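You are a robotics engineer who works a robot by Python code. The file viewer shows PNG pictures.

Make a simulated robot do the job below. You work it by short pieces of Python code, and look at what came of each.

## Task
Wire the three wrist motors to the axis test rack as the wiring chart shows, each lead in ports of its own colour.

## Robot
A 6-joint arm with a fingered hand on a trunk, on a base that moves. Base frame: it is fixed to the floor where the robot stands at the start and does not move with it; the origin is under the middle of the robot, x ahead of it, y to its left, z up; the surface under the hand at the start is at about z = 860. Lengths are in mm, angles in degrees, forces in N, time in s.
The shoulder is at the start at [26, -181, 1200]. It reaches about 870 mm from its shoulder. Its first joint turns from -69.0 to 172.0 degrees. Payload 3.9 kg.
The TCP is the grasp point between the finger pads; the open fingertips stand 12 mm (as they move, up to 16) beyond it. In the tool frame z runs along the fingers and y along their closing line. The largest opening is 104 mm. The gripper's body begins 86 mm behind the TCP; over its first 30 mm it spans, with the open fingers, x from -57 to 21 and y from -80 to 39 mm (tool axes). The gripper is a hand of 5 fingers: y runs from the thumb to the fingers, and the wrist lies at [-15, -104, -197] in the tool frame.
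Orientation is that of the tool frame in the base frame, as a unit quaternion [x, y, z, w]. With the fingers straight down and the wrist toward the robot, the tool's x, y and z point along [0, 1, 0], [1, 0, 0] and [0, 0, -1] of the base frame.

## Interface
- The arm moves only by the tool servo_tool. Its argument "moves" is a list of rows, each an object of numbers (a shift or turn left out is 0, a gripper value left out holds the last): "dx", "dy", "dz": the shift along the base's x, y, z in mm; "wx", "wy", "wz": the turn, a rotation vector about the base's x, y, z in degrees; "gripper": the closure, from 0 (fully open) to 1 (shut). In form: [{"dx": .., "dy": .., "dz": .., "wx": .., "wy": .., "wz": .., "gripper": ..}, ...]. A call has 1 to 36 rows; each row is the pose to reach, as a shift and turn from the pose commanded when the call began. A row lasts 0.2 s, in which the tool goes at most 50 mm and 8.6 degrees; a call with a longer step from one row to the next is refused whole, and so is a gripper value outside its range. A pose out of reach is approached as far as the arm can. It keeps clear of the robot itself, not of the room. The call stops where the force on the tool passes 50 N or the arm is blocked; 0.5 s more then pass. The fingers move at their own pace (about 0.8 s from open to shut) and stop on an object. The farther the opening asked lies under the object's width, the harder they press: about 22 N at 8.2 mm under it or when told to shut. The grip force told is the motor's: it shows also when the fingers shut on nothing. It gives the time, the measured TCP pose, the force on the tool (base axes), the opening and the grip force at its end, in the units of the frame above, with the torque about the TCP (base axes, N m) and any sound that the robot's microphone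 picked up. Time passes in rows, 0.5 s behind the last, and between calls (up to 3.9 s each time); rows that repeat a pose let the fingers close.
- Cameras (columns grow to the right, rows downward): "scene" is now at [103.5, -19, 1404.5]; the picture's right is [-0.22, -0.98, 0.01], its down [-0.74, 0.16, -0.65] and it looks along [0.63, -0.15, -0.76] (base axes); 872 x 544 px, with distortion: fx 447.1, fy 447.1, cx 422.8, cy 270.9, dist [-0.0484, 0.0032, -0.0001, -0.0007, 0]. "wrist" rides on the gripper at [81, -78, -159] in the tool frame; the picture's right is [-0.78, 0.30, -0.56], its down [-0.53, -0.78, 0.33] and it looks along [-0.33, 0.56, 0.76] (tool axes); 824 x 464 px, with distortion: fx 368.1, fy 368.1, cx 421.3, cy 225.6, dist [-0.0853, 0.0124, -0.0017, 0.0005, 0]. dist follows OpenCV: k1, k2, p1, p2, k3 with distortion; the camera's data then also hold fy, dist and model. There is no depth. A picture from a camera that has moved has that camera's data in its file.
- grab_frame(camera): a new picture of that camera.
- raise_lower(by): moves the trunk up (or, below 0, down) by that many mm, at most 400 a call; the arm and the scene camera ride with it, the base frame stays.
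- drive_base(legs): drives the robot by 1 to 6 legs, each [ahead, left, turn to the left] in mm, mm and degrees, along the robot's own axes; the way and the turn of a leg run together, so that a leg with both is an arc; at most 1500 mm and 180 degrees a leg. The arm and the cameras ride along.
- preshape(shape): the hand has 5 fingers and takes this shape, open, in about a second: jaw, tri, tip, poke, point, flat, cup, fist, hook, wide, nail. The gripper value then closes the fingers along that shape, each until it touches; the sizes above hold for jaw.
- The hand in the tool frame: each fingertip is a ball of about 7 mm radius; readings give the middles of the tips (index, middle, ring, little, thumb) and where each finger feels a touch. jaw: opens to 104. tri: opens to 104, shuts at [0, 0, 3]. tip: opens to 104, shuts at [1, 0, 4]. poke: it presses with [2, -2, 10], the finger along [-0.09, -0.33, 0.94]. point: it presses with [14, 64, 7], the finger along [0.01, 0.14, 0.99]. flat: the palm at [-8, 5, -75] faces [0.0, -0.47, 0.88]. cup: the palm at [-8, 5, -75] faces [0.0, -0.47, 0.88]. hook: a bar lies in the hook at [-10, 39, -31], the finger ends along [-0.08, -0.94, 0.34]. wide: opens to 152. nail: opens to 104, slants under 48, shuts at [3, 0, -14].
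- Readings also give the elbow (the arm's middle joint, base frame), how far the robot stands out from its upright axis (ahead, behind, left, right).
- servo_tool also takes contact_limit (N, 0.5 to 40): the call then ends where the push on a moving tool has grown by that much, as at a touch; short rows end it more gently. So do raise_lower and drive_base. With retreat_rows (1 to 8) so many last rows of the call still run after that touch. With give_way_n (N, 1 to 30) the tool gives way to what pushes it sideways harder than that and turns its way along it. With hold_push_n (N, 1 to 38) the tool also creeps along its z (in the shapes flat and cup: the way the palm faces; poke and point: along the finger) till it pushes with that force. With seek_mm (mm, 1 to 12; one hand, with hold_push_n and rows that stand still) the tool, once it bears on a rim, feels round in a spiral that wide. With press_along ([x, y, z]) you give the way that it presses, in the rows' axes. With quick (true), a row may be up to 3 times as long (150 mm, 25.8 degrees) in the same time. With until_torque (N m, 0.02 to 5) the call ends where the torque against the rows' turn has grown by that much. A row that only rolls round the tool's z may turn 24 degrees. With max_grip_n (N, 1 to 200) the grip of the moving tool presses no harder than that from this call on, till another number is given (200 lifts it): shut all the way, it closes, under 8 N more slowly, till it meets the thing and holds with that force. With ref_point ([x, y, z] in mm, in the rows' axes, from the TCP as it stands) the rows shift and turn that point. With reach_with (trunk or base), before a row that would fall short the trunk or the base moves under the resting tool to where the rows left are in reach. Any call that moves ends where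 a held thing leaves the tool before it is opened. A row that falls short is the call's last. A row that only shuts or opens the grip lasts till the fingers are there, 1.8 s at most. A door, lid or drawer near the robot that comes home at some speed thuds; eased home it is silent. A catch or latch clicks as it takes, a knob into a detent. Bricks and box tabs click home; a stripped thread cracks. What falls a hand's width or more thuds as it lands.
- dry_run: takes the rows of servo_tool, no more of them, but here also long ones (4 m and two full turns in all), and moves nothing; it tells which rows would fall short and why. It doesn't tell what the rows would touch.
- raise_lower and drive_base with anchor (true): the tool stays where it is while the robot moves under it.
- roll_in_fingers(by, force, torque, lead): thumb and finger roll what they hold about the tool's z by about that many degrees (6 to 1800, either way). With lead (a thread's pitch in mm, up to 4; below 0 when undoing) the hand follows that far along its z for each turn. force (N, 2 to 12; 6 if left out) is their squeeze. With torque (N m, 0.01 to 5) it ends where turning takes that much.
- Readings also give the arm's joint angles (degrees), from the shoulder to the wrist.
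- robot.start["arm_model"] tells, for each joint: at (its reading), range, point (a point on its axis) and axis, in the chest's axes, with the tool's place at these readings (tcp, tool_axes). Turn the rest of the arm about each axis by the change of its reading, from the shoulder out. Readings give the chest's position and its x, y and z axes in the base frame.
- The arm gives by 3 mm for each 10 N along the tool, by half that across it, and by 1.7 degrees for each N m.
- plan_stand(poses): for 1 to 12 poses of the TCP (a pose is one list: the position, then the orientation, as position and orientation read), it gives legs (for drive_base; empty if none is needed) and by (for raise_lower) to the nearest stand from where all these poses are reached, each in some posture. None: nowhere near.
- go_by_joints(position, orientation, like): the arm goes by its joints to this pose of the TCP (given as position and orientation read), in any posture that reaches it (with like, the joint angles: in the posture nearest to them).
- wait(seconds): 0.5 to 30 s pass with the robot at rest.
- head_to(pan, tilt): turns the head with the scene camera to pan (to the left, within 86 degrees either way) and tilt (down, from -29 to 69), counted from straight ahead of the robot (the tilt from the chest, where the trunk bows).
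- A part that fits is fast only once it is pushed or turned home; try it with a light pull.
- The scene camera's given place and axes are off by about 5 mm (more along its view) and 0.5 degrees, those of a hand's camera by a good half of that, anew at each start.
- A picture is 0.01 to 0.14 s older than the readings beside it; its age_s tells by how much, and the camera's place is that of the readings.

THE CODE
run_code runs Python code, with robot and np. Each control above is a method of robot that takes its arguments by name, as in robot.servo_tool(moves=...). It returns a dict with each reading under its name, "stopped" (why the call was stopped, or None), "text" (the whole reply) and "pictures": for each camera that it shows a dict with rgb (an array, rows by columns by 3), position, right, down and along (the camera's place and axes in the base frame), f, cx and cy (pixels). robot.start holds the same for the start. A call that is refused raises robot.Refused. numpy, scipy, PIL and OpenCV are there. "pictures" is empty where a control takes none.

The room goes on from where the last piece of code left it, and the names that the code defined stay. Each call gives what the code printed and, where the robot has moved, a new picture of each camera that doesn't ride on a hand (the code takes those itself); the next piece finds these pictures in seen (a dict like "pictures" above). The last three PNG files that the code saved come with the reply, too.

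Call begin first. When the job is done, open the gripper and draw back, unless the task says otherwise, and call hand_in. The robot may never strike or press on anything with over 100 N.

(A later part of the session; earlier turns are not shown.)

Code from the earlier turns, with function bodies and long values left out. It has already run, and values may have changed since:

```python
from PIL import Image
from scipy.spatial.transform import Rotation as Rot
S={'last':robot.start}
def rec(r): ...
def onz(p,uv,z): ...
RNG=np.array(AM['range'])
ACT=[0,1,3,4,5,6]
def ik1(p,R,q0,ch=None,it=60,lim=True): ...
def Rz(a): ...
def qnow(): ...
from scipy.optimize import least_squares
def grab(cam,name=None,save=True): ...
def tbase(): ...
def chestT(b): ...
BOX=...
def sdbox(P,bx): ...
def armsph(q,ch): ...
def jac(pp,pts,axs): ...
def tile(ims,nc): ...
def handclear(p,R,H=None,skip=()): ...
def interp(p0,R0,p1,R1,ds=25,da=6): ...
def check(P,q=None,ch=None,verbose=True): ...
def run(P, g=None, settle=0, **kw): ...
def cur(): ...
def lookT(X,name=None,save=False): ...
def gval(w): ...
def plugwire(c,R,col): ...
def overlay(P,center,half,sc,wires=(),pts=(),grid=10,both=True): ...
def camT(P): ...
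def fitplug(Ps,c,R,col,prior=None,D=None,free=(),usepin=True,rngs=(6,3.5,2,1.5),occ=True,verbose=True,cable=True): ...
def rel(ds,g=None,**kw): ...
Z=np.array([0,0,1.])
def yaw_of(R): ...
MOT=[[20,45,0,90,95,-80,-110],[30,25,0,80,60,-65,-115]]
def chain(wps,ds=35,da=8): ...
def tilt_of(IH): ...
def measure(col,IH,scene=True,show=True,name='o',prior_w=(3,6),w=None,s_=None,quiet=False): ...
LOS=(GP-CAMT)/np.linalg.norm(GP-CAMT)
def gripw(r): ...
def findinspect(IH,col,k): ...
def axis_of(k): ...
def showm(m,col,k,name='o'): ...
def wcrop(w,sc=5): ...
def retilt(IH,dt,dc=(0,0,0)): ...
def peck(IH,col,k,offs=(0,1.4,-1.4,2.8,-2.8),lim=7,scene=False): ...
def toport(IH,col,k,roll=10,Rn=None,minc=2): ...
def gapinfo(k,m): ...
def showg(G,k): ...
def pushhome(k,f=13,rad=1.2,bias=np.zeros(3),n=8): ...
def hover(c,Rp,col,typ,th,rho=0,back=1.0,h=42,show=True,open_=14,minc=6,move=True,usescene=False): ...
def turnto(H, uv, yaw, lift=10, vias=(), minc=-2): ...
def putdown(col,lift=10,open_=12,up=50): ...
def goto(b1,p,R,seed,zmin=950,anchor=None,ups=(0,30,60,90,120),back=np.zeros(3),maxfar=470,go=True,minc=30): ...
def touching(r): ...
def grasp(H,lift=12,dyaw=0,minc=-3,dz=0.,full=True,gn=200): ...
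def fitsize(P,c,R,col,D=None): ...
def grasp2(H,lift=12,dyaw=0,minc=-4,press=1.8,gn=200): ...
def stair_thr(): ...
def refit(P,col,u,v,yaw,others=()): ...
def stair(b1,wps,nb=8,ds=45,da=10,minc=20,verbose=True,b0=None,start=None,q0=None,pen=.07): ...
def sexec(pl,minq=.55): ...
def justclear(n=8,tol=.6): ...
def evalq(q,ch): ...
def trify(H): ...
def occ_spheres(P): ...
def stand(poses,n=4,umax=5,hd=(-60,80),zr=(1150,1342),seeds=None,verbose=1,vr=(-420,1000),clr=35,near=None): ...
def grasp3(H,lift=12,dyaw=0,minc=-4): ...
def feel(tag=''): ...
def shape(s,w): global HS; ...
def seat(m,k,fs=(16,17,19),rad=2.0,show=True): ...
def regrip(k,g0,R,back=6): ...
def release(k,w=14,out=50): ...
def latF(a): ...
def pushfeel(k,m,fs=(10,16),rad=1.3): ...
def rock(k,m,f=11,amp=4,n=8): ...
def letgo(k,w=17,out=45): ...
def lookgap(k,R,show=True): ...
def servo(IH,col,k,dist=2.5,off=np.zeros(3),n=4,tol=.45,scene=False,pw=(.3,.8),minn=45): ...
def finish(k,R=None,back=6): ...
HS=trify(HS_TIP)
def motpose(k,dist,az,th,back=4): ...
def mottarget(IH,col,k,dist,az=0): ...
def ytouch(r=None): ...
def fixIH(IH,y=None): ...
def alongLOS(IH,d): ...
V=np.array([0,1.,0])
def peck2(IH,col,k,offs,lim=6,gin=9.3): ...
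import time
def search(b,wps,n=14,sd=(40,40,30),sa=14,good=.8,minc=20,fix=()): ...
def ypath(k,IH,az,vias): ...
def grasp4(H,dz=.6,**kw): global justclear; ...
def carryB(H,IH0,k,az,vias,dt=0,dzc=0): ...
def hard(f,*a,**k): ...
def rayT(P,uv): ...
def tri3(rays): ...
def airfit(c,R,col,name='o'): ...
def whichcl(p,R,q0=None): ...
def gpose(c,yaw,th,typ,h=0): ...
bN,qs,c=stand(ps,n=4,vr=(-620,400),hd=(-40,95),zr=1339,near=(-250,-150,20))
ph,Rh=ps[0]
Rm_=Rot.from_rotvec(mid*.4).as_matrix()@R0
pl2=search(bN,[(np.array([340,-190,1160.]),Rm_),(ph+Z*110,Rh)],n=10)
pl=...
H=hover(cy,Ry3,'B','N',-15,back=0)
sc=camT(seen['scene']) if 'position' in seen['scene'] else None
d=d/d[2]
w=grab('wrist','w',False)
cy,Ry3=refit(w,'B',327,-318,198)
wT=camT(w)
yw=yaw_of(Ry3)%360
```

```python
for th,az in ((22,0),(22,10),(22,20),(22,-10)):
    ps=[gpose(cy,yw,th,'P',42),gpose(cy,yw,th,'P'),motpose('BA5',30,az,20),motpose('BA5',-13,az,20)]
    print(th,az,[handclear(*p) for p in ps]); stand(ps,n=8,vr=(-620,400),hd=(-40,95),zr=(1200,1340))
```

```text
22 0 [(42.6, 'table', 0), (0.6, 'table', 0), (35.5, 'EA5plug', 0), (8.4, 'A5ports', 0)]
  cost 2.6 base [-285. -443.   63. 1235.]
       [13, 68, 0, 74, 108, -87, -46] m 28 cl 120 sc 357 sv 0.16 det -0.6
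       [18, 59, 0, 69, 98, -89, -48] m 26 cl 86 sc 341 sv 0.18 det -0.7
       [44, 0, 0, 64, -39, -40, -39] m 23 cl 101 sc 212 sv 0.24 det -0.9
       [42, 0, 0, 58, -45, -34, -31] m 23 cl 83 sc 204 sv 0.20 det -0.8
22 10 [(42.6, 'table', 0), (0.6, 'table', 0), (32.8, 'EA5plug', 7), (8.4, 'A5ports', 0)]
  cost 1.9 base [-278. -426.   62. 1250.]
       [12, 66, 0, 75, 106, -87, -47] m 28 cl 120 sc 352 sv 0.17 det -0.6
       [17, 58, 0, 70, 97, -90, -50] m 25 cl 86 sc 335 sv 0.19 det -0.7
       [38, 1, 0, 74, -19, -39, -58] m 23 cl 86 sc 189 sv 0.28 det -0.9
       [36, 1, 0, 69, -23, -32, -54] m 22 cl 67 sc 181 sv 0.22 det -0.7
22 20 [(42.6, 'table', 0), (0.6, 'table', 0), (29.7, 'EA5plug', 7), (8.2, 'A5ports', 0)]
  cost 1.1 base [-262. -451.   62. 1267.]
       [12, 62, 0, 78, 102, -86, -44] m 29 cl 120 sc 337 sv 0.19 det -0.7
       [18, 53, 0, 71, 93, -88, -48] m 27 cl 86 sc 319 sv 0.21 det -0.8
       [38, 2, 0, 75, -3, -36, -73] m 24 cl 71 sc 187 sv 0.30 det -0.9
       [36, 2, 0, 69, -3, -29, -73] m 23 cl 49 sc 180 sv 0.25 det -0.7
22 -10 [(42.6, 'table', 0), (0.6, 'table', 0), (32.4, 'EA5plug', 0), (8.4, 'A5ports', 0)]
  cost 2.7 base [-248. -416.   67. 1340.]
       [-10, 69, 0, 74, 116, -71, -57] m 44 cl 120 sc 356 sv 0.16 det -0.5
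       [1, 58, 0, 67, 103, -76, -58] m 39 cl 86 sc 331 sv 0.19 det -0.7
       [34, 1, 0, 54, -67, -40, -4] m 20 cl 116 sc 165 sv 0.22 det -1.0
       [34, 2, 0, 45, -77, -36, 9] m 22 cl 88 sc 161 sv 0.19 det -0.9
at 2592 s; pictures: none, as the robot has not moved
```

```python
th=22
def slerpR(Ra,Rb,t): return Rot.from_rotvec(Rot.from_matrix(Rb@Ra.T).as_rotvec()*t).as_matrix()@Ra
res={}
for az,zr in ((10,1339),(15,1270)):
    ps=[gpose(cy,yw,th,'P',42),gpose(cy,yw,th,'P'),motpose('BA5',30,az,20),motpose('BA5',-13,az,20)]
    b,qs,c=stand(ps,n=6,vr=(-620,400),hd=(-40,95),zr=zr); res[az]=(b,qs)
    Ra,Rb=ps[1][1],ps[2][1]; print('turn',np.round(np.degrees(Rot.from_matrix(Rb@Ra.T).as_rotvec())))
    W=[(ps[1][0]+Z*12,Ra),(np.array([335,-300,930.]),slerpR(Ra,Rb,.12)),(np.array([325,-240,1010.]),slerpR(Ra,Rb,.45)),(np.array([315,-150,1060.]),slerpR(Ra,Rb,.8)),(np.array([315,-50,1065.]),Rb),(np.array([335,45,1045.]),Rb),ps[2]]
    P=[ps[1]]
    for a_,b_ in zip([ps[1]]+W[:-1],W): P+=interp(*a_,*b_,45,8.4)
    check(P,q=qs[1],ch=chestT(b))
    q=qs[1]
    for p,R in P:
        q,o=ik1(p,R,q,chestT(b)); e=evalq(q,chestT(b)); print('   ',np.round(p),np.round(q),{k:round(float(v),2) for k,v in e.items()},handclear(p,R))
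```

```text
cost 3.9 base [-264. -328.   62. 1339.]
       [-7, 69, 0, 67, 116, -79, -66] m 36 cl 120 sc 364 sv 0.15 det -0.6
       [3, 58, 0, 60, 103, -83, -67] m 32 cl 86 sc 341 sv 0.16 det -0.7
       [17, 6, 0, 86, -17, -32, -54] m 20 cl 86 sc 108 sv 0.25 det -0.7
       [16, 6, 0, 78, -23, -24, -48] m 20 cl 67 sc 102 sv 0.18 det -0.5
turn [ 18. -90.  -2.]
check ok False {'m': -0.5, 'cl': 47.38, 'sc': 190.99, 'sv': 0.0} hand (0.6, 'table', 0) jump 84 qend [-66. 148.   0.  95. 164.  68. -79.]
    [ 330. -315.  871.] [  3.  58.   0.  60. 103. -84. -67.] {'m': 31.45, 'cl': 85.9, 'sc': 341.36, 'sv': 0.16, 'det': -0.67} (0.6, 'table', 0)
    [ 330. -315.  883.] [  1.  61.   0.  63. 105. -83. -66.] {'m': 32.38, 'cl': 97.9, 'sc': 345.94, 'sv': 0.17, 'det': -0.67} (12.6, 'table', 0)
    [ 332. -308.  907.] [ -9.  69.   0.  74. 114. -71. -64.] {'m': 44.07, 'cl': 96.68, 'sc': 356.2, 'sv': 0.16, 'det': -0.54} (35.8, 'table', 0)
    [ 335. -300.  930.] [-21.  81.   0.  82. 125. -57. -66.] {'m': 38.51, 'cl': 99.86, 'sc': 364.64, 'sv': 0.11, 'det': -0.3} (31.1, 'BA6cord', 15)
    [ 332. -285.  950.] [-44. 106.   0.  87. 164. -30. -89.] {'m': -0.5, 'cl': 78.48, 'sc': 352.7, 'sv': 0.01, 'det': 0.04} (23.1, 'BA6cord', 22)
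    [ 330. -270.  970.] [-37. 109.   0.  95. 164. -16. -89.] {'m': -0.5, 'cl': 67.24, 'sc': 336.11, 'sv': 0.0, 'det': 0.01} (14.0, 'BA6cord', 24)
    [ 328. -255.  990.] [-39. 111.   0.  97. 164. -13. -95.] {'m': -0.5, 'cl': 66.78, 'sc': 331.81, 'sv': 0.0, 'det': 0.0} (16.3, 'BA6cord', 24)
    [ 325. -240. 1010.] [ -33.  124.    0.   97.  164.   -7. -167.] {'m': -0.5, 'cl': 105.32, 'sc': 305.63, 'sv': 0.0, 'det': 0.0} (16.1, 'BA6cord', 0)
    [ 322. -218. 1022.] [ -29.  136.    0.   93.  164.   -8. -172.] {'m': -0.5, 'cl': 135.89, 'sc': 275.33, 'sv': 0.02, 'det': 0.04} (20.9, 'BA6cord', 0)
    [ 320. -195. 1035.] [ -22.  146.    0.   93.  164.   -7. -172.] {'m': -0.5, 'cl': 230.11, 'sc': 227.77, 'sv': 0.03, 'det': 0.05} (26.5, 'BA6cord', 7)
    [ 318. -172. 1048.] [ -17.  122.    0.   80.  164.   -8. -172.] {'m': -0.5, 'cl': 189.23, 'sc': 323.55, 'sv': 0.01, 'det': 0.03} (38.6, 'BA6cord', 7)
    [ 315. -150. 1060.] [  -5.  139.    0.   92.  164.   -3. -169.] {'m': -0.5, 'cl': 328.77, 'sc': 236.28, 'sv': 0.01, 'det': -0.02} (51.0, 'BA6cord', 7)
    [ 315. -117. 1062.] [  -2.  148.    0.   93.  164.   -4. -172.] {'m': -0.5, 'cl': 396.28, 'sc': 190.99, 'sv': 0.01, 'det': -0.01} (52.7, 'BA6cord', 7)
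    [ 315.  -83. 1063.] [-57. 148.   0. 122. 164.  70. -89.] {'m': -0.5, 'cl': 131.3, 'sc': 197.58, 'sv': 0.25, 'det': -0.46} (54.4, 'BA6cord', 7)
    [ 315.  -50. 1065.] [-64. 148.   0. 118. 164.  78. -85.] {'m': -0.5, 'cl': 102.99, 'sc': 205.09, 'sv': 0.27, 'det': -0.55} (56.0, 'BA6plug', 7)
    [ 322.  -18. 1058.] [-66. 148.   0. 112. 164.  75. -82.] {'m': -0.5, 'cl': 79.6, 'sc': 227.18, 'sv': 0.3, 'det': -0.64} (50.3, 'BA6plug', 7)
    [ 328.   13. 1052.] [-66. 148.   0. 106. 164.  72. -81.] {'m': -0.5, 'cl': 68.86, 'sc': 258.04, 'sv': 0.34, 'det': -0.73} (53.2, 'EA5cord', 7)
    [ 335.   45. 1045.] [-66. 148.   0. 101. 164.  69. -80.] {'m': -0.5, 'cl': 58.21, 'sc': 269.71, 'sv': 0.37, 'det': -0.81} (46.5, 'EA5cord', 7)
    [ 346.   53. 1018.] [-66. 148.   0.  95. 164.  68. -79.] {'m': -0.5, 'cl': 47.38, 'sc': 277.46, 'sv': 0.38, 'det': -0.88} (32.8, 'EA5plug', 7)
  cost 1.5 base [-270. -419.   61. 1270.]
       [10, 64, 0, 76, 105, -86, -48] m 29 cl 120 sc 345 sv 0.18 det -0.6
       [16, 55, 0, 69, 95, -89, -51] m 26 cl 86 sc 327 sv 0.20 det -0.8
       [35, 1, 0, 78, -10, -37, -67] m 22 cl 78 sc 175 sv 0.29 det -0.9
       [33, 1, 0, 72, -12, -30, -64] m 21 cl 58 sc 167 sv 0.24 det -0.7
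turn [ 22. -89.   2.]
check ok False {'m': 19.47, 'cl': 78.17, 'sc': 120.42, 'sv': 0.0} hand (0.6, 'table', 0) jump 25 qend [ 35.   1.   0.  78. -10. -37. -67.]
    [ 330. -315.  871.] [ 16.  55.   0.  69.  95. -89. -51.] {'m': 26.31, 'cl': 85.9, 'sc': 326.71, 'sv': 0.2, 'det': -0.78} (0.6, 'table', 0)
    [ 330. -315.  883.] [ 15.  57.   0.  71.  97. -89. -50.] {'m': 26.43, 'cl': 97.9, 'sc': 329.77, 'sv': 0.2, 'det': -0.76} (12.6, 'table', 0)
    [ 332. -308.  907.] [ 10.  62.   0.  80.  99. -82. -47.] {'m': 33.47, 'cl': 96.85, 'sc': 333.62, 'sv': 0.19, 'det': -0.66} (35.8, 'table', 0)
    [ 335. -300.  930.] [  6.  68.   0.  87. 102. -74. -45.] {'m': 41.22, 'cl': 100.19, 'sc': 337.42, 'sv': 0.17, 'det': -0.52} (31.5, 'BA6cord', 15)
    [ 332. -285.  950.] [ -2.  76.   0.  97. 103. -61. -42.] {'m': 47.43, 'cl': 101.52, 'sc': 336.64, 'sv': 0.12, 'det': -0.3} (23.5, 'BA6cord', 22)
    [ 330. -270.  970.] [-18.  96.   0. 104. 115. -36. -44.] {'m': 40.24, 'cl': 105.89, 'sc': 332.24, 'sv': 0.0, 'det': -0.0} (14.0, 'BA6cord', 24)
    [ 328. -255.  990.] [-13.  91.   0. 113.  91. -38. -27.] {'m': 31.41, 'cl': 105.98, 'sc': 304.78, 'sv': 0.01, 'det': 0.01} (16.7, 'BA6cord', 24)
    [ 325. -240. 1010.] [-11.  90.   0. 118.  78. -38. -21.] {'m': 25.56, 'cl': 118.98, 'sc': 275.92, 'sv': 0.02, 'det': 0.02} (16.8, 'BA6cord', 0)
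    [ 322. -218. 1022.] [ -4.  75.   0. 122.  62. -49. -21.] {'m': 22.32, 'cl': 122.15, 'sc': 255.42, 'sv': 0.05, 'det': -0.09} (21.8, 'BA6cord', 0)
    [ 320. -195. 1035.] [ -2.  67.   0. 124.  45. -55. -19.] {'m': 20.46, 'cl': 129.68, 'sc': 241.07, 'sv': 0.08, 'det': -0.14} (25.7, 'BA6cord', 7)
    [ 318. -172. 1048.] [  6.  50.   0. 125.  33. -66. -30.] {'m': 19.47, 'cl': 134.97, 'sc': 221.05, 'sv': 0.16, 'det': -0.3} (37.8, 'BA6cord', 7)
    [ 315. -150. 1060.] [ 11.  36.   0. 124.  22. -70. -41.] {'m': 19.79, 'cl': 135.83, 'sc': 187.95, 'sv': 0.22, 'det': -0.41} (50.3, 'BA6cord', 7)
    [ 315. -117. 1062.] [ 16.  23.   0. 120.  12. -69. -53.] {'m': 24.09, 'cl': 138.56, 'sc': 150.23, 'sv': 0.3, 'det': -0.57} (52.1, 'BA6cord', 7)
    [ 315.  -83. 1063.] [ 19.  14.   0. 115.   4. -63. -62.] {'m': 29.29, 'cl': 136.38, 'sc': 128.92, 'sv': 0.37, 'det': -0.69} (53.8, 'BA6cord', 7)
    [ 315.  -50. 1065.] [ 21.   7.   0. 109.  -3. -55. -68.] {'m': 24.15, 'cl': 133.61, 'sc': 120.42, 'sv': 0.4, 'det': -0.76} (55.5, 'BA6plug', 7)
    [ 322.  -18. 1058.] [ 26.   5.   0. 101.  -5. -51. -69.] {'m': 21.99, 'cl': 124.2, 'sc': 134.52, 'sv': 0.4, 'det': -0.85} (50.2, 'BA6plug', 7)
    [ 328.   13. 1052.] [ 30.   2.   0.  93.  -7. -47. -69.] {'m': 20.84, 'cl': 112.53, 'sc': 151.53, 'sv': 0.37, 'det': -0.92} (51.7, 'EA5cord', 7)
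    [ 335.   45. 1045.] [ 34.   1.   0.  84.  -9. -43. -68.] {'m': 20.54, 'cl': 103.25, 'sc': 170.29, 'sv': 0.34, 'det': -0.93} (45.0, 'EA5cord', 7)
    [ 346.   52. 1018.] [ 35.   1.   0.  78. -10. -37. -67.] {'m': 21.84, 'cl': 78.17, 'sc': 174.56, 'sv': 0.29, 'det': -0.86} (31.3, 'EA5plug', 7)
at 2592 s; pictures: none, as the robot has not moved
```

```python
def optcarry(b,qa,qb,N=14,zmin=45):
    ch=chestT(b); t=np.linspace(0,1,N+2)[1:-1]
    Q0=np.array([qa+(qb-qa)*x for x in t])[:,ACT]
    def full(x): return [qa]+[np.insert(v,2,0) for v in x.reshape(N,6)]+[qb]
    def res(x):
        Q=full(x); o=[]; ps=[];Rs=[]
        for i,q in enumerate(Q):
            P,r,(pp,RR,pts,axs)=armsph(q,ch); ps.append(pp); Rs.append(RR)
            if 0<i<=N:
                mg=np.minimum(q-RNG[:,0],RNG[:,1]-q)[ACT]; o.append(np.maximum(20-mg,0)/6); o.append([max(0,10-(q[1]+3+.33*(q[0]-4)))/4])
                J=jac(pp,pts,axs); o.append([max(0,.22-np.linalg.svd(J)[1][-1]*-np.sign(np.linalg.det(J)))*25])
                want=min(zmin,20+12*i,35+8*(N+1-i))
                Ph=HS[:,:3]@RR.T+pp; hc=min((sdbox(Ph,bb)-HS[:,3]).min() for bb in BOX.values()); o.append([max(0,want-hc)/6])
                o.append([max(0,315-pp[0])/15])
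        ps=np.array(ps); Q=np.array(Q)
        o.append((np.diff(ps,axis=0)/60).ravel()); o.append((np.diff(ps,2,axis=0)/25).ravel()); o.append((np.diff(Q,axis=0)/25).ravel()); o.append((np.diff(Q,2,axis=0)/12).ravel())
        return np.concatenate(o)
    s=least_squares(res,Q0.ravel(),max_nfev=14,ftol=3e-3)
    return [tuple(armsph(q,ch)[2][:2]) for q in full(s.x)],full(s.x)
t0=time.time(); az=15
b,qs=res[15]; ps=[gpose(cy,yw,th,'P',42),gpose(cy,yw,th,'P'),motpose('BA5',50,az,20)]
qa=ik1(ps[1][0]+Z*12,ps[1][1],qs[1],chestT(b))[0]; qb=ik1(*ps[2],qs[2],chestT(b))[0]
Wc,Qc=optcarry(b,qa,qb); print(time.time()-t0)
for (p,R),q in zip(Wc,Qc):
    e=evalq(q,chestT(b)); a_=R@np.array([np.cos(np.radians(22)),0,np.sin(np.radians(22))]); print('   ',np.round(p),np.round(q),{k:round(float(v),2) for k,v in e.items()},handclear(p,R),np.round(a_,2))
```

```text
26.235682725906372
    [ 330. -315.  883.] [ 15.  57.   0.  71.  97. -89. -50.] {'m': 26.43, 'cl': 97.9, 'sc': 329.77, 'sv': 0.2, 'det': -0.76} (12.6, 'table', 0) [-0.97 -0.23 -0.  ]
    [ 325. -308.  901.] [ 15.  58.   0.  81.  93. -93. -69.] {'m': 22.18, 'cl': 79.26, 'sc': 320.65, 'sv': 0.21, 'det': -0.74} (29.7, 'table', 0) [-0.75 -0.6  -0.27]
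    [ 319. -302.  911.] [ 13.  58.   0.  91.  88. -96. -89.] {'m': 18.94, 'cl': 70.53, 'sc': 308.31, 'sv': 0.21, 'det': -0.68} (37.3, 'BA6cord', 29) [-0.35 -0.81 -0.46]
    [ 319. -283.  919.] [  11.   57.    0.   99.   82.  -96. -106.] {'m': 18.78, 'cl': 64.32, 'sc': 294.31, 'sv': 0.21, 'det': -0.61} (43.2, 'BA6cord', 30) [ 0.06 -0.82 -0.57]
    [ 312. -266.  922.] [   8.   56.    0.  106.   73.  -96. -122.] {'m': 18.87, 'cl': 64.26, 'sc': 276.59, 'sv': 0.2, 'det': -0.53} (42.3, 'BA6cord', 7) [ 0.44 -0.7  -0.57]
    [ 297. -251.  920.] [   5.   52.    0.  113.   63.  -96. -137.] {'m': 18.66, 'cl': 71.89, 'sc': 253.38, 'sv': 0.2, 'det': -0.47} (36.8, 'BA6cord', 7) [ 0.71 -0.51 -0.48]
    [ 288. -224.  933.] [   4.   47.    0.  118.   53.  -96. -147.] {'m': 19.15, 'cl': 83.22, 'sc': 226.75, 'sv': 0.2, 'det': -0.44} (39.4, 'BA6cord', 8) [ 0.86 -0.33 -0.38]
    [ 288. -198.  954.] [   6.   42.    0.  121.   43.  -95. -152.] {'m': 19.68, 'cl': 92.76, 'sc': 206.34, 'sv': 0.2, 'det': -0.44} (41.1, 'BA6cord', 7) [ 0.92 -0.26 -0.29]
    [ 291. -176.  982.] [   8.   36.    0.  123.   33.  -95. -154.] {'m': 18.32, 'cl': 107.1, 'sc': 184.14, 'sv': 0.21, 'det': -0.45} (39.9, 'BA6cord', 7) [ 0.94 -0.26 -0.21]
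    [ 298. -155. 1016.] [  12.   30.    0.  123.   24.  -95. -153.] {'m': 19.41, 'cl': 121.42, 'sc': 165.86, 'sv': 0.23, 'det': -0.48} (41.5, 'BA6cord', 7) [ 0.93 -0.32 -0.19]
    [ 302. -132. 1039.] [  16.   24.    0.  121.   18.  -93. -148.] {'m': 21.79, 'cl': 132.89, 'sc': 150.07, 'sv': 0.26, 'det': -0.56} (41.0, 'BA6cord', 0) [ 0.88 -0.4  -0.25]
    [ 308. -103. 1054.] [  21.   17.    0.  117.   12.  -89. -137.] {'m': 26.04, 'cl': 138.52, 'sc': 142.49, 'sv': 0.31, 'det': -0.69} (43.9, 'BA6cord', 0) [ 0.77 -0.49 -0.42]
    [ 313.  -67. 1059.] [  25.   11.    0.  111.    7.  -82. -123.] {'m': 31.74, 'cl': 138.32, 'sc': 142.83, 'sv': 0.37, 'det': -0.86} (44.0, 'BA6plug', 0) [ 0.59 -0.5  -0.64]
    [ 322.  -29. 1055.] [  29.    6.    0.  102.    2.  -71. -106.] {'m': 26.42, 'cl': 129.2, 'sc': 150.75, 'sv': 0.42, 'det': -1.01} (53.3, 'BA6plug', 0) [ 0.37 -0.42 -0.83]
    [ 333.   12. 1047.] [ 32.   3.   0.  92.  -3. -57. -87.] {'m': 23.25, 'cl': 111.14, 'sc': 163.49, 'sv': 0.41, 'det': -1.06} (45.1, 'EA5cord', 7) [ 0.17 -0.23 -0.96]
    [ 346.   52. 1038.] [ 36.   1.   0.  80.  -9. -40. -68.] {'m': 22.45, 'cl': 91.19, 'sc': 178.86, 'sv': 0.32, 'det': -0.91} (34.2, 'EA5cord', 7) [ 0.03  0.01 -1.  ]
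at 2592 s; pictures: none, as the robot has not moved
```

```python
def optcarry2(b,qa,qb,N=12,zmin=40,svm=.17,Q0=None,nfev=14):
    ch=chestT(b); t=np.linspace(0,1,N+2)[1:-1]; at=np.array([np.cos(np.radians(22)),0,np.sin(np.radians(22))])
    Q0=np.array([qa+(qb-qa)*x for x in t])[:,ACT] if Q0 is None else Q0
    Ra=armsph(qa,ch)[2][1]; Rb=armsph(qb,ch)[2][1]; ax=Rot.from_matrix(Rb@Ra.T).as_rotvec(); ax/=np.linalg.norm(ax)
    bx=[bb for k,bb in BOX.items() if k.startswith(('A6','A5','BA6','EA6','EA5','table','plate')) and not k.startswith('table2')]
    def full(x): return [qa]+[np.insert(v,2,0) for v in x.reshape(N,6)]+[qb]
    def res(x):
        Q=full(x); o=[]; ps=[];rv=[]
        for i,q in enumerate(Q):
            P,r,(pp,RR,pts,axs)=armsph(q,ch); ps.append(pp); v=np.degrees(Rot.from_matrix(RR@Ra.T).as_rotvec()); rv.append(v)
            if 0<i<=N:
                mg=np.minimum(q-RNG[:,0],RNG[:,1]-q)[ACT]; o.append(np.maximum(17-mg,0)/6); o.append([max(0,8-(q[1]+3+.33*(q[0]-4)))/4])
                J=jac(pp,pts,axs); o.append([max(0,svm-np.linalg.svd(J)[1][-1]*-np.sign(np.linalg.det(J)))*40])
                want=min(zmin,15+10*i,35+8*(N+1-i))
                Ph=HS[:,:3]@RR.T+pp; hc=min((sdbox(Ph,bb)-HS[:,3]).min() for bb in bx); o.append([max(0,want-hc)/6])
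                o.append([max(0,290-pp[0])/15]); o.append((v-ax*(v@ax))/22)
        ps=np.array(ps); Q=np.array(Q); rv=np.array(rv)
        o.append((np.diff(ps,axis=0)/60).ravel()); o.append((np.diff(ps,2,axis=0)/25).ravel()); o.append((np.diff(Q,axis=0)/40).ravel()); o.append((np.diff(rv,axis=0)/20).ravel()); o.append((np.diff(Q,2,axis=0)/15).ravel())
        return np.concatenate(o)
    s=least_squares(res,Q0.ravel(),max_nfev=nfev,ftol=3e-3); print('cost',s.cost)
    return [tuple(armsph(q,ch)[2][:2]) for q in full(s.x)],full(s.x)
def showW(Wc,Qc,b):
    for (p,R),q in zip(Wc,Qc):
        e=evalq(q,chestT(b)); a_=R@np.array([np.cos(np.radians(22)),0,np.sin(np.radians(22))]); print('   ',np.round(p),np.round(q),'m %.0f cl %.0f sc %.0f sv %.2f'%(e['m'],e['cl'],e['sc'],e['sv']),handclear(p,R),np.round(a_,2))
opts={}
for b,az,qa0,qb0 in ((np.array([-270,-419,61,1270.]),15,[16,55,0,69,95,-89,-51],[35,1,0,78,-10,-37,-67]),(np.array([-223,-458,69,1339.]),0,[-3,58,0,74,103,-71,-52],[33,1,0,56,-60,-33,-12])):
    ps=[gpose(cy,yw,th,'P',42),gpose(cy,yw,th,'P'),motpose('BA5',50,az,20)]
    qa=ik1(ps[1][0]+Z*12,ps[1][1],np.array(qa0,float),chestT(b))[0]; qb=ik1(*ps[2],np.array(qb0,float),chestT(b))[0]
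    Wc,Qc=optcarry2(b,qa,qb); showW(Wc,Qc,b); opts[az]=(b,Wc,Qc)
```

```text
cost 113.52992835798715
    [ 330. -315.  883.] [ 15.  57.   0.  71.  97. -88. -50.] m 27 cl 98 sc 330 sv 0.20 (12.6, 'table', 0) [-0.97 -0.23 -0.  ]
    [ 290. -275.  900.] [  1.  62.   0. 104.  82. -72. -46.] m 40 cl 59 sc 295 sv 0.19 (19.8, 'BA6cord', 27) [-0.8  -0.45 -0.4 ]
    [ 274. -238.  910.] [-10.  61.   0. 120.  58. -57. -43.] m 24 cl 81 sc 240 sv 0.15 (36.9, 'table', 0) [-0.54 -0.43 -0.72]
    [ 247. -229.  905.] [-23.  52.   0. 126.  30. -43. -45.] m 18 cl 120 sc 170 sv 0.16 (32.9, 'table', 0) [-0.27 -0.32 -0.91]
    [ 207. -255.  850.] [-31.  33.   0. 123.  12. -30. -46.] m 21 cl 86 sc 111 sv 0.24 (19.0, 'table', 7) [-0.27 -0.15 -0.95]
    [ 223. -281.  778.] [-28.  20.   0. 109.  -3. -21. -53.] m 18 cl 59 sc 95 sv 0.25 (28.7, 'table', 9) [-0.12 -0.22 -0.97]
    [ 249. -280.  730.] [-21.  14.   0.  94. -17. -20. -62.] m 13 cl 49 sc 82 sv 0.17 (35.5, 'table', 30) [ 0.09 -0.43 -0.9 ]
    [ 260. -253.  725.] [-14.  10.   0.  87. -26. -24. -66.] m 10 cl 47 sc 57 sv 0.18 (42.8, 'table', 30) [ 0.18 -0.54 -0.82]
    [ 254. -207.  770.] [ -8.   3.   0.  92. -30. -34. -68.] m 3 cl 58 sc 17 sv 0.24 (15.4, 'table', 30) [ 0.15 -0.54 -0.83]
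    [ 277. -154.  908.] [  1.   2.   0. 106. -26. -48. -66.] m 5 cl 105 sc 19 sv 0.33 (29.7, 'table', 2) [ 0.09 -0.34 -0.94]
    [ 289. -107.  990.] [ 10.   1.   0. 110. -21. -53. -68.] m 9 cl 136 sc 56 sv 0.37 (41.6, 'A6body', 0) [ 0.09 -0.19 -0.98]
    [ 299.  -58. 1032.] [ 18.  -0.   0. 106. -18. -52. -69.] m 12 cl 137 sc 92 sv 0.37 (38.8, 'BA6plug', 7) [ 0.09 -0.09 -0.99]
    [ 320.   -3. 1042.] [ 27.   1.   0.  95. -14. -47. -68.] m 17 cl 117 sc 134 sv 0.36 (44.3, 'BA6plug', 8) [ 0.08 -0.03 -1.  ]
    [ 346.   52. 1038.] [ 36.   2.   0.  80.  -9. -40. -68.] m 23 cl 91 sc 179 sv 0.32 (34.2, 'EA5cord', 7) [ 0.03  0.01 -1.  ]
cost 9.664840473271509
    [ 330. -315.  883.] [ -4.  60.   0.  77. 104. -70. -50.] m 45 cl 98 sc 327 sv 0.21 (12.6, 'table', 0) [-0.97 -0.23 -0.  ]
    [ 321. -311.  943.] [ -3.  66.   0.  87. 101. -77. -39.] m 38 cl 89 sc 331 sv 0.18 (27.9, 'BA6cord', 15) [-0.95 -0.31  0.02]
    [ 311. -299.  996.] [  1.  68.   0.  96.  96. -84. -28.] m 31 cl 88 sc 324 sv 0.16 (29.0, 'BA6cord', 23) [-0.93 -0.36 -0.02]
    [ 301. -263. 1032.] [  7.  65.   0. 105.  85. -89. -20.] m 26 cl 105 sc 303 sv 0.16 (38.7, 'BA6cord', 24) [-0.91 -0.38 -0.16]
    [ 294. -224. 1053.] [ 12.  58.   0. 111.  71. -92. -15.] m 23 cl 131 sc 276 sv 0.18 (61.1, 'BA6cord', 0) [-0.88 -0.35 -0.33]
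    [ 290. -188. 1067.] [ 16.  48.   0. 115.  56. -96. -15.] m 19 cl 152 sc 245 sv 0.20 (71.9, 'BA6cord', 0) [-0.83 -0.28 -0.48]
    [ 290. -154. 1074.] [ 19.  37.   0. 116.  41. -97. -19.] m 18 cl 167 sc 213 sv 0.23 (77.4, 'BA6cord', 0) [-0.78 -0.21 -0.59]
    [ 291. -123. 1076.] [ 22.  27.   0. 114.  25. -97. -26.] m 18 cl 168 sc 182 sv 0.28 (78.5, 'BA6cord', 0) [-0.71 -0.15 -0.69]
    [ 295.  -93. 1076.] [ 25.  17.   0. 110.   9. -92. -34.] m 23 cl 167 sc 159 sv 0.34 (74.2, 'BA6plug', 0) [-0.62 -0.1  -0.78]
    [ 300.  -64. 1072.] [ 26.   8.   0. 103.  -6. -84. -39.] m 28 cl 166 sc 146 sv 0.41 (68.0, 'BA6plug', 0) [-0.5  -0.07 -0.86]
    [ 308.  -35. 1066.] [ 28.   2.   0.  95. -20. -72. -40.] m 20 cl 163 sc 142 sv 0.43 (61.0, 'BA6plug', 7) [-0.36 -0.04 -0.93]
    [ 319.   -6. 1058.] [ 29.  -1.   0.  84. -32. -59. -36.] m 16 cl 148 sc 146 sv 0.37 (56.5, 'BA6plug', 7) [-0.22 -0.03 -0.98]
    [ 331.   24. 1048.] [ 31.  -1.   0.  72. -44. -47. -28.] m 16 cl 130 sc 154 sv 0.29 (52.0, 'EA5cord', 0) [-0.08 -0.01 -1.  ]
    [ 346.   53. 1038.] [ 34.   0.   0.  60. -56. -35. -18.] m 20 cl 112 sc 166 sv 0.20 (39.0, 'EA5cord', 7) [ 0.03  0.   -1.  ]
at 2592 s; pictures: none, as the robot has not moved
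```

```python
bP,WcP,QcP=opts[0]
for az in (-10,0,10,20):
  for tl in (15,20,28):
    p,R=motpose('BA5',-13,az,tl); q,ok=ik1(p,R,QcP[-1],chestT(bP)); e=evalq(q,chestT(bP)); print(az,tl,ok,np.round(q),'m %.0f cl %.0f sc %.0f sv %.2f'%(e['m'],e['cl'],e['sc'],e['sv']),handclear(p,R))
ph,Rh=gpose(cy,yw,22,'P',42); p0,R0=cur()
print(np.degrees(Rot.from_matrix(Rh@R0.T).as_rotvec()))
pl=search(bP,[(p0+Z*90,R0),(np.array([350,-330,1030.]),Rz(90)@R0),(ph+Z*60,Rh)],n=10)
if pl is None or pl['qual']<.6:
    pl=search(bP,[(p0+Z*90,R0),(np.array([350,-330,1030.]),Rz(-90)@R0),(ph+Z*60,Rh)],n=10)
```

```text
-10 15 True [ 40.   1.   0.  31. -93. -39.  24.] m 23 cl 84 sc 179 sv 0.16 (8.4, 'A5ports', 0)
-10 20 True [ 40.   0.   0.  35. -83. -39.  17.] m 22 cl 88 sc 179 sv 0.17 (8.4, 'A5ports', 0)
-10 28 True [ 40.  -0.   0.  41. -67. -39.   5.] m 22 cl 94 sc 183 sv 0.19 (8.4, 'A5ports', 0)
0 15 True [ 33.   3.   0.  44. -87. -28.  15.] m 23 cl 78 sc 158 sv 0.16 (8.4, 'A5ports', 0)
0 20 True [ 33.   2.   0.  47. -73. -29.   4.] m 22 cl 83 sc 160 sv 0.16 (8.4, 'A5ports', 0)
0 28 True [ 34.   1.   0.  52. -53. -32. -12.] m 21 cl 81 sc 167 sv 0.18 (8.4, 'A5ports', 0)
10 15 True [ 28.   6.   0.  51. -79. -17.   6.] m 25 cl 69 sc 147 sv 0.10 (8.3, 'A5ports', 1)
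10 20 True [ 29.   4.   0.  55. -57. -20. -14.] m 23 cl 67 sc 148 sv 0.11 (8.4, 'A5ports', 0)
10 28 True [ 31.   3.   0.  60. -32. -28. -34.] m 22 cl 65 sc 157 sv 0.18 (8.4, 'A5ports', 0)
20 15 True [ 26.   7.   0.  57. -50.  -9. -23.] m 25 cl 50 sc 140 sv 0.03 (8.2, 'A5ports', 0)
20 20 True [ 26.   5.   0.  64. -21. -18. -51.] m 23 cl 49 sc 143 sv 0.13 (8.2, 'A5ports', 0)
20 28 True [ 28.   6.   0.  68.  -7. -29. -59.] m 26 cl 48 sc 156 sv 0.24 (8.2, 'A5ports', 0)
[ 10.05   3.14 174.6 ]
  search: none
  search: none
at 2592 s; pictures: none, as the robot has not moved
```

```python
def fkq(q,b): return tuple(armsph(np.array(q,float),chestT(b))[2][:2])
b0=tbase(); qh=ik1(ph+Z*80,Rh,QcP[0],chestT(bP))[0]; print('qh',np.round(qh),evalq(qh,chestT(bP)))
for R1 in (Rz(60)@R0,Rz(90)@R0):
  for pm in ([330,-330,1050],[300,-380,1060]):
    pl=stair(b0,[(p0+Z*70,R0),(np.array(pm,float),R1)])
    if pl:
        q=pl['q']
        for t in np.linspace(0,1,5):
            b=b0+(bP-b0)*t; p,R=fkq(q,b); e=evalq(q,chestT(b)); print('      ',np.round(p),handclear(p,R),round(e['cl']))
```

```text
qh [-37. 103.   0.  85. 160. -47. -68.] {'m': np.float64(3.8311024913172673), 'cl': np.float64(124.39815780392013), 'sc': np.float64(358.6660528083464), 'sv': np.float64(0.01197473355624788), 'det': np.float64(0.034279285265760046)}
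  stair quality 1.00 hand 51 [('b', [-290.0, -128.0, 21.0]), ('a', 9)] qend [ 14.  40.   0. 108.  27. -81.  48.]
       [ 330. -330. 1050.] (115.2, 'BA6cord', 7) 198
       [ 375. -279. 1050.] (68.5, 'BA6cord', 0) 161
       [ 392. -226. 1050.] (18.6, 'A6cords', 2) 120
       [ 381. -175. 1051.] (2.8, 'A6cords', 24) 100
       [ 342. -133. 1051.] (22.5, 'EA6cord', 18) 107
  stair quality 0.52 hand 51 [('b', [-290.0, -128.0, 21.0]), ('a', 9)] qend [ -6.  68.   0. 115.  42. -62.  67.]
       [ 300. -380. 1060.] (170.2, 'BA6cord', 0) 249
       [ 356. -334. 1060.] (121.9, 'BA6cord', 0) 208
       [ 385. -284. 1060.] (74.9, 'BA6cord', 0) 167
       [ 386. -233. 1061.] (25.1, 'A6cords', 2) 133
       [ 359. -189. 1061.] (23.0, 'A6cords', 24) 118
  stair quality 1.00 hand 51 [('b', [-290.0, -128.0, 21.0]), ('a', 12)] qend [ 16.  49.   0. 100.  57. -74.  17.]
       [ 330. -330. 1050.] (108.6, 'BA6cord', 0) 211
       [ 375. -279. 1050.] (61.1, 'BA6cord', 0) 162
       [ 392. -226. 1050.] (9.0, 'A6cords', 3) 115
       [ 381. -175. 1051.] (-4.2, 'A6cords', 24) 85
       [ 342. -133. 1051.] (13.0, 'EA6cord', 24) 82
  stair quality 0.60 hand 51 [('b', [-290.0, -128.0, 21.0]), ('a', 12)] qend [ -3.  74.   0. 106.  75. -52.  23.]
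       [ 300. -380. 1060.] (161.4, 'BA6cord', 0) 261
       [ 356. -334. 1060.] (113.6, 'BA6cord', 0) 218
       [ 385. -284. 1060.] (62.7, 'A6cords', 3) 166
       [ 386. -233. 1061.] (22.7, 'A6cords', 18) 124
       [ 359. -189. 1061.] (15.2, 'A6cords', 29) 100
at 2592 s; pictures: none, as the robot has not moved
```

```python
best=None
for k in (3,4,5):
    pl=search(bP,[(p0+Z*70,R0),(np.array([330,-330,1060.]),Rz(85)@R0),WcP[k]],n=8)
    if pl and (best is None or pl['qual']>best[0]['qual']+.05): best=(pl,k)
print(best[1],best[0]['qual'],best[0]['hc'])
```

```text
search 7 tries 6 s [[351.0, -384.0, 1058.0], [370.0, -267.0, 1063.0], [301.0, -263.0, 1032.0]]
  stair quality 0.84 hand 39 [('a', 19), ('b', [-256.0, -293.0, 45.0]), ('a', 2), ('b', [-240.0, -375.0, 57.0]), ('a', 2), ('b', [-223.0, -458.0, 69.0])] qend [  7.  65.   0. 105.  85. -89. -20.]
  search 8 tries 6 s [[279.0, -304.0, 933.0], [236.0, -297.0, 1004.0], [294.0, -224.0, 1053.0]]
  stair quality 1.00 hand 46 [('a', 13), ('b', [-273.0, -210.0, 33.0]), ('a', 2), ('b', [-265.0, -252.0, 39.0]), ('a', 3), ('b', [-248.0, -334.0, 51.0]), ('a', 2), ('b', [-240.0, -375.0, 57.0]), ('a', 1), ('b', [-231.0, -417.0, 63.0]), ('a', 1), ('b', [-223.0, -458.0, 69.0])] qend [ 12.  58.   0. 112.  72. -92. -15.]
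  search 2 tries 2 s [[341.0, -267.0, 998.0], [329.0, -334.0, 1033.0], [290.0, -188.0, 1067.0]]
  stair quality 0.98 hand 25 [('a', 17), ('b', [-256.0, -293.0, 45.0]), ('a', 2), ('b', [-231.0, -417.0, 63.0]), ('a', 1), ('b', [-223.0, -458.0, 69.0])] qend [ 16.  48.   0. 115.  56. -96. -15.]
4 1 46.1
at 2592 s; pictures: none, as the robot has not moved
```

```python
sexec(best[0]); print(tbase(),qnow())
P=chain([WcP[3],WcP[2],WcP[1]],40,8); ok,wv,hc,q,j=check(P); assert ok and wv['sv']>.12 and hc[0]>15 and j<25
run(P)
H=hover(cy,Ry3,'B','P',22,back=1.5)
w=camT(grab('wrist','w',False)); s_=camT(lookT(cy,'s')) 
```

```text
T[ 236.9 -296.1 1004.2] q[23, 41, 0, 92, 70, -103, 15] F[ 0.2  0.8 -0.1] w 23.7 gf 0.0
T[ 251.  -279.5 1014.9] q[13, 50, 0, 104, 76, -95, 14] F[0.1 0.1 0.2] w 23.7 gf 0.1
T[ 268.6 -256.2 1031.5] q[20, 43, 0, 106, 70, -104, -6] F[-1.   0.5  0. ] w 23.7 gf 0.0
T[ 282.1 -239.8 1042.1] q[17, 46, 0, 111, 70, -102, -12] F[ 1.2  0.4 -0.1] w 23.7 gf 0.0
T[ 289.1 -233.3 1048.5] q[17, 49, 0, 112, 69, -100, -15] F[0.3 0.3 0.4] w 23.7 gf 0.1
T[ 294.  -223.6 1053.4] q[16, 51, 0, 113, 68, -99, -19] F[0.  0.7 0. ] w 23.7 gf 0.0
[-217.44 -455.63   69.24 1339.3 ] [ 12.   57.7   0.  112.6  71.6 -92.6 -14. ]
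check ok True {'m': 25.13, 'cl': 88.04, 'sc': 289.64, 'sv': 0.15} hand (25.2, 'BA6cord', 21) jump 7 qend [ -5.  67.   0.  88. 102. -75. -38.]
T[ 320.1 -311.5  943. ] q[-6, 68, 0, 89, 103, -74, -37] F[-0.8 -0.1 -0.2] w 23.7 gf 0.1
check ok True {'m': 46.78, 'cl': 102.3, 'sc': 340.26, 'sv': 0.16} hand (42.6, 'table', 0) jump 8 qend [-14.  71.   0.  83. 117. -63. -51.]
T[ 331.8 -334.4  914. ] q[-16, 73, 0, 84, 119, -61, -51] F[0.1 0.3 0.1] w 28.3 gf 0.1 mF[0.1 0.1 0.1]
  fit B [ 326.4 -314.4  868.1] axis [-0.97 -0.22  0.  ] yaw 192.8 n [130] mad 0.19 sd [0.07 0.05 0.03 0.57 0.36]
  cam-cmd [-1.3 -1.2  0.2] shift [-1.8  1.2  0. ]
at 2621 s; pictures: scene, o.png
```

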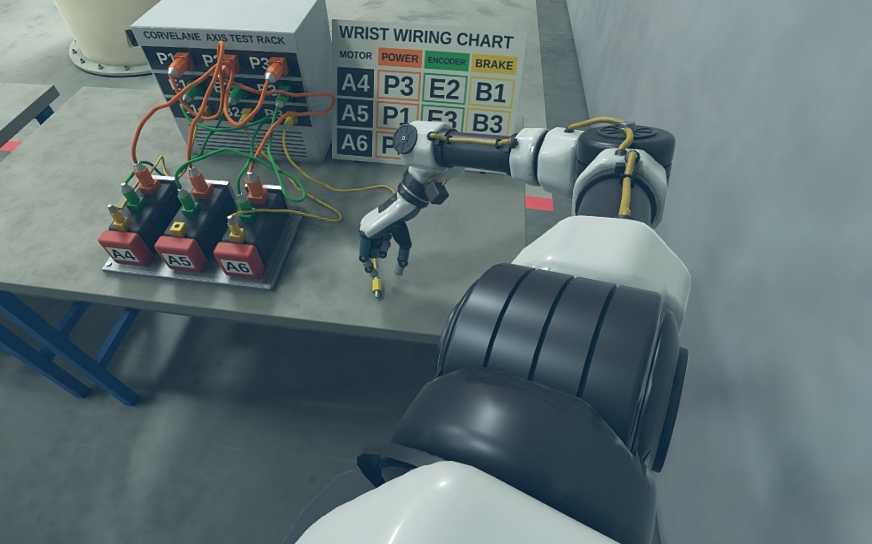

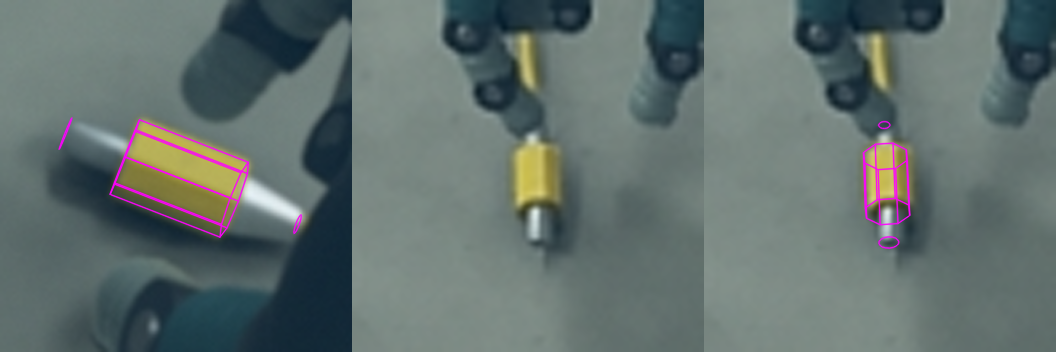

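```python
c3,R3,_=fitplug([w,s_],H['c'],H['R'],'B',lambda cc,RR:np.r_[(cc-H['c'])/10,(RR[:,0]-H['R'][:,0])*57/30],cable=False)
print(c3,R3[:,0],np.degrees(np.arcsin(R3[2,0])))
Image.fromarray(tile(overlay(w,c3,45,6,plugwire(c3,R3,'B'),grid=0)+overlay(s_,c3,27,10,plugwire(c3,R3,'B'),grid=0),2)).save('o.png')
```

```text
fit B [ 326.6 -314.9  868.9] axis [-0.98 -0.22 -0.01] yaw 192.5 n [130, 38] mad 0.25 sd [0.1  0.16 0.36 0.96 0.45]
[ 326.56 -314.94  868.86] [-0.98 -0.22 -0.01] -0.5312096095567116
at 2621 s; pictures: o.png
```

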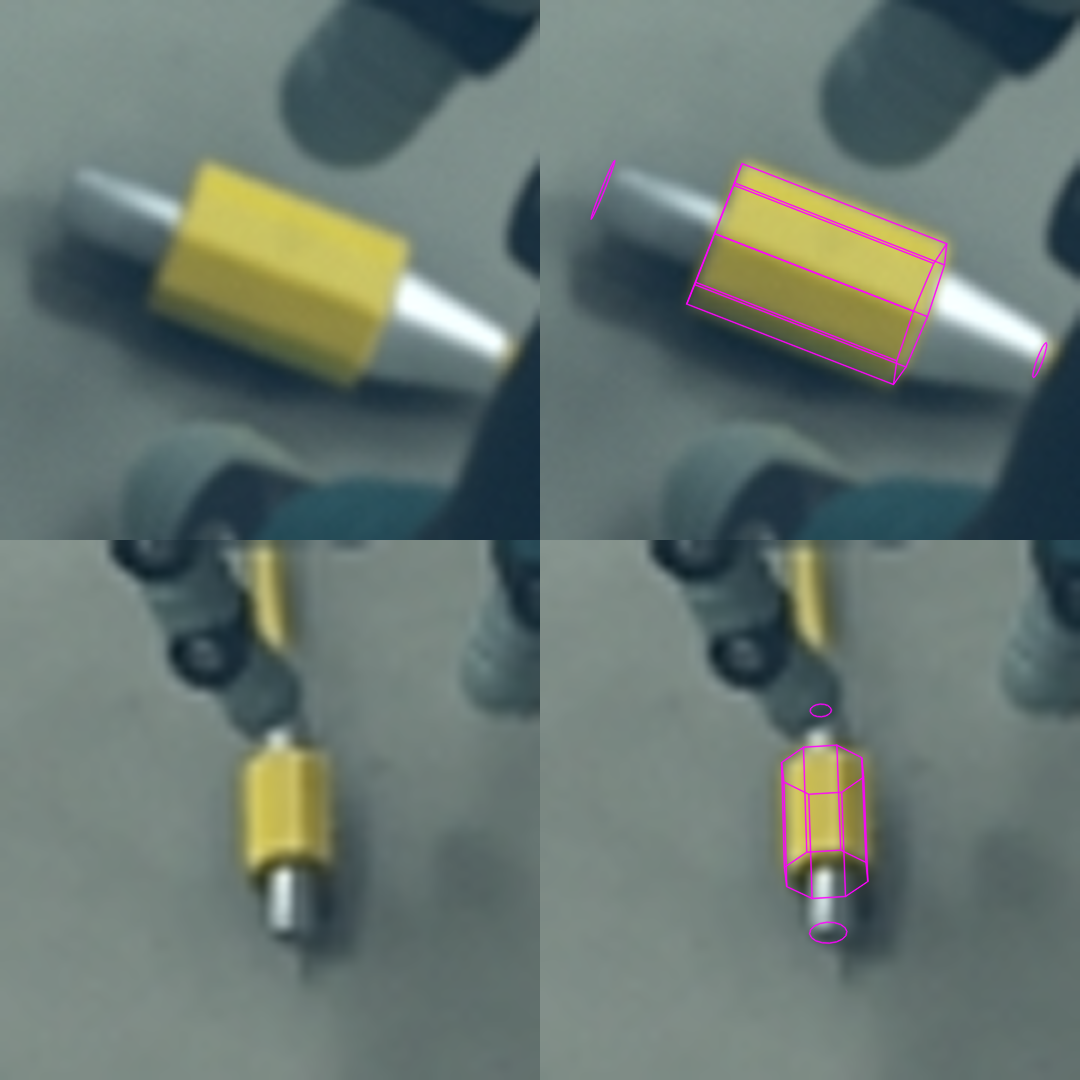

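```python
IH0=grasp4(H,dz=.6,lift=12); print(H['held'],H['ok'],tilt_of(IH0),S['last']['fingertips'])
m=measure('B',IH0,scene=True,prior_w=(.6,6))
```

```text
check ok True {'m': 45.41, 'cl': 93.85, 'sc': 324.32, 'sv': 0.18} hand (8.6, 'table', 0) jump 7 qend [ -4.  59.   0.  77. 103. -70. -49.]
T[ 330.5 -314.9  879.8] q[-5, 60, 0, 78, 104, -69, -49] F[0. 0. 0.] w 28.5 gf 0.0
T[ 331.2 -313.4  873.5] q[-4, 59, 0, 77, 103, -70, -50] F[-0.7 -0.1  2. ] w 29.5 gf 0.1
  STOPPED: stopped in row 7: the force on the tool changed by as much as was asked; the commanded pos t:----T
    [None, None, None, None, [-4.8, -24.1, 11.1]]
  clear at 873.2 (touch 874.3)
   z 873.2
T[ 331.3 -313.7  873.1] q[-4, 59, 0, 77, 103, -70, -50] F[-0.5 -0.2  0.3] w 10.7 gf 21.7 t:i---T mF[0.3 0.  0.1]
T[ 331.1 -313.5  885.1] q[-6, 62, 0, 79, 105, -68, -48] F[-0.1  0.2  0.2] w 10.7 gf 22.1 t:i---T mF[-0.5  0.1 -0.1]
  IH [ 0.9 -0.3  5.3] touch widths [14.3 16.4 15.5 15.9] [[1.0, 8.6, 3.8], None, None, None, [0.3, -7.3, 3.8]]
True True 22.0 [[0.3, 11.5, 3.2], [-8.0, -3.5, -59.3], [-24.4, -3.9, -66.1], [-36.1, -5.3, -69.8], [0.4, -12.8, 1.3]]
  pnp holes 0 edges 44 [-2.1  0.4 -0.3] sd [0.62 0.63 0.66]
  in hand c [1.2 2.  6.5] tilt 23.6 skew -2.6 | tip [ 301.6 -321.6  879.3] axis [-0.96 -0.27 -0.03] | true-cmd [-1.5 -2.6  0.5] [84, 22]
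at 2631 s; pictures: scene, o.png
```

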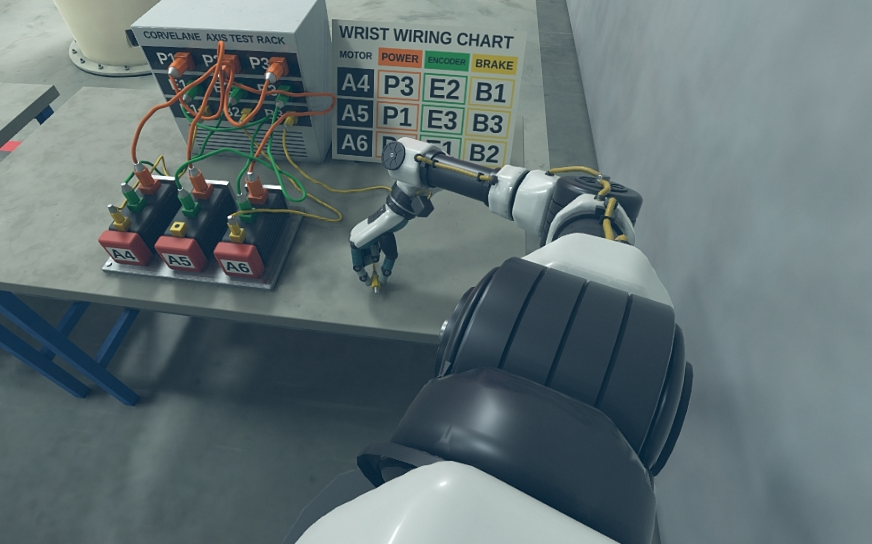

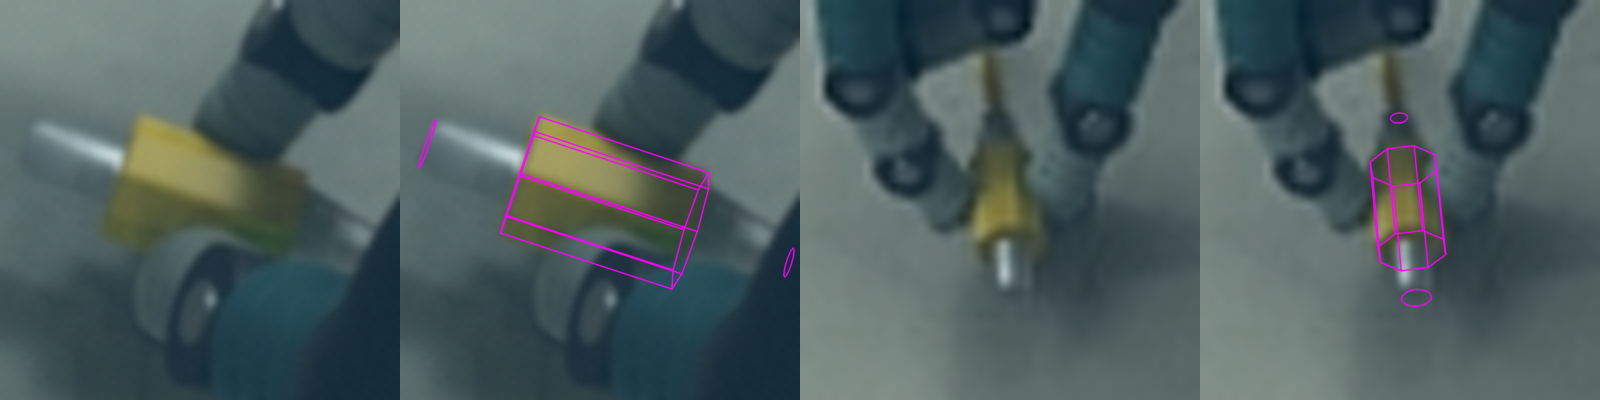

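```python
w0=m['w']
log=[]
for i in range(3):
    r=rec(robot.wait(seconds=1.5)); print(r['touch'][0],r['touch'][4],r['fingertips'][0],r['fingertips'][4],r['opening'] if 'opening' in r else '')
r=rel([V*4+Z*2,V*8+Z*4,V*4+Z*2,Z*0,Z*0],g=1.0,max_grip_n=14)
r=rec(robot.wait(seconds=1.5)); print(r['touch'][0],r['touch'][4],r['fingertips'][0],r['fingertips'][4])
m1=measure('B',IH0,scene=False,prior_w=(.4,5),show=False)
c=m1['c']
Image.fromarray(tile(overlay(w0,m['c'],45,6,plugwire(m['c'],m['R'],'B'),grid=0)+overlay(m1['w'],c,45,6,plugwire(c,m1['R'],'B'),grid=0),2)).save('o.png')
```

```text
[1.0, 9.4, 3.9] [1.0, -6.7, 2.9] [0.3, 11.5, 3.2] [0.9, -11.2, 1.7] 
[1.0, 8.6, 3.4] [0.0, -7.3, 2.6] [0.3, 11.5, 3.2] [1.6, -11.2, 2.8] 
[0.6, 8.5, 4.1] [0.7, -6.7, 2.3] [0.3, 11.5, 3.2] [1.6, -11.2, 2.8] 
T[ 330.8 -313.1  885. ] q[-6, 61, 0, 79, 105, -68, -48] F[-0.1  0.3 -0.5] w 10.9 gf 14.1 t:i---T
[1.1, 8.0, 4.1] [0.6, -8.2, 2.6] [0.3, 11.5, 3.2] [1.1, -14.3, 3.8]
  pnp holes 0 edges 41 [-2.2  0.3 -0.2] sd [0.59 0.61 0.65]
  in hand c [2.2 0.7 5.7] tilt 19.7 skew 2.7 | tip [ 300.6 -320.2  882.1] axis [-0.98 -0.17  0.04] | true-cmd [-0.5 -1.6  0.5] [109]
at 2638 s; pictures: scene, o.png
```

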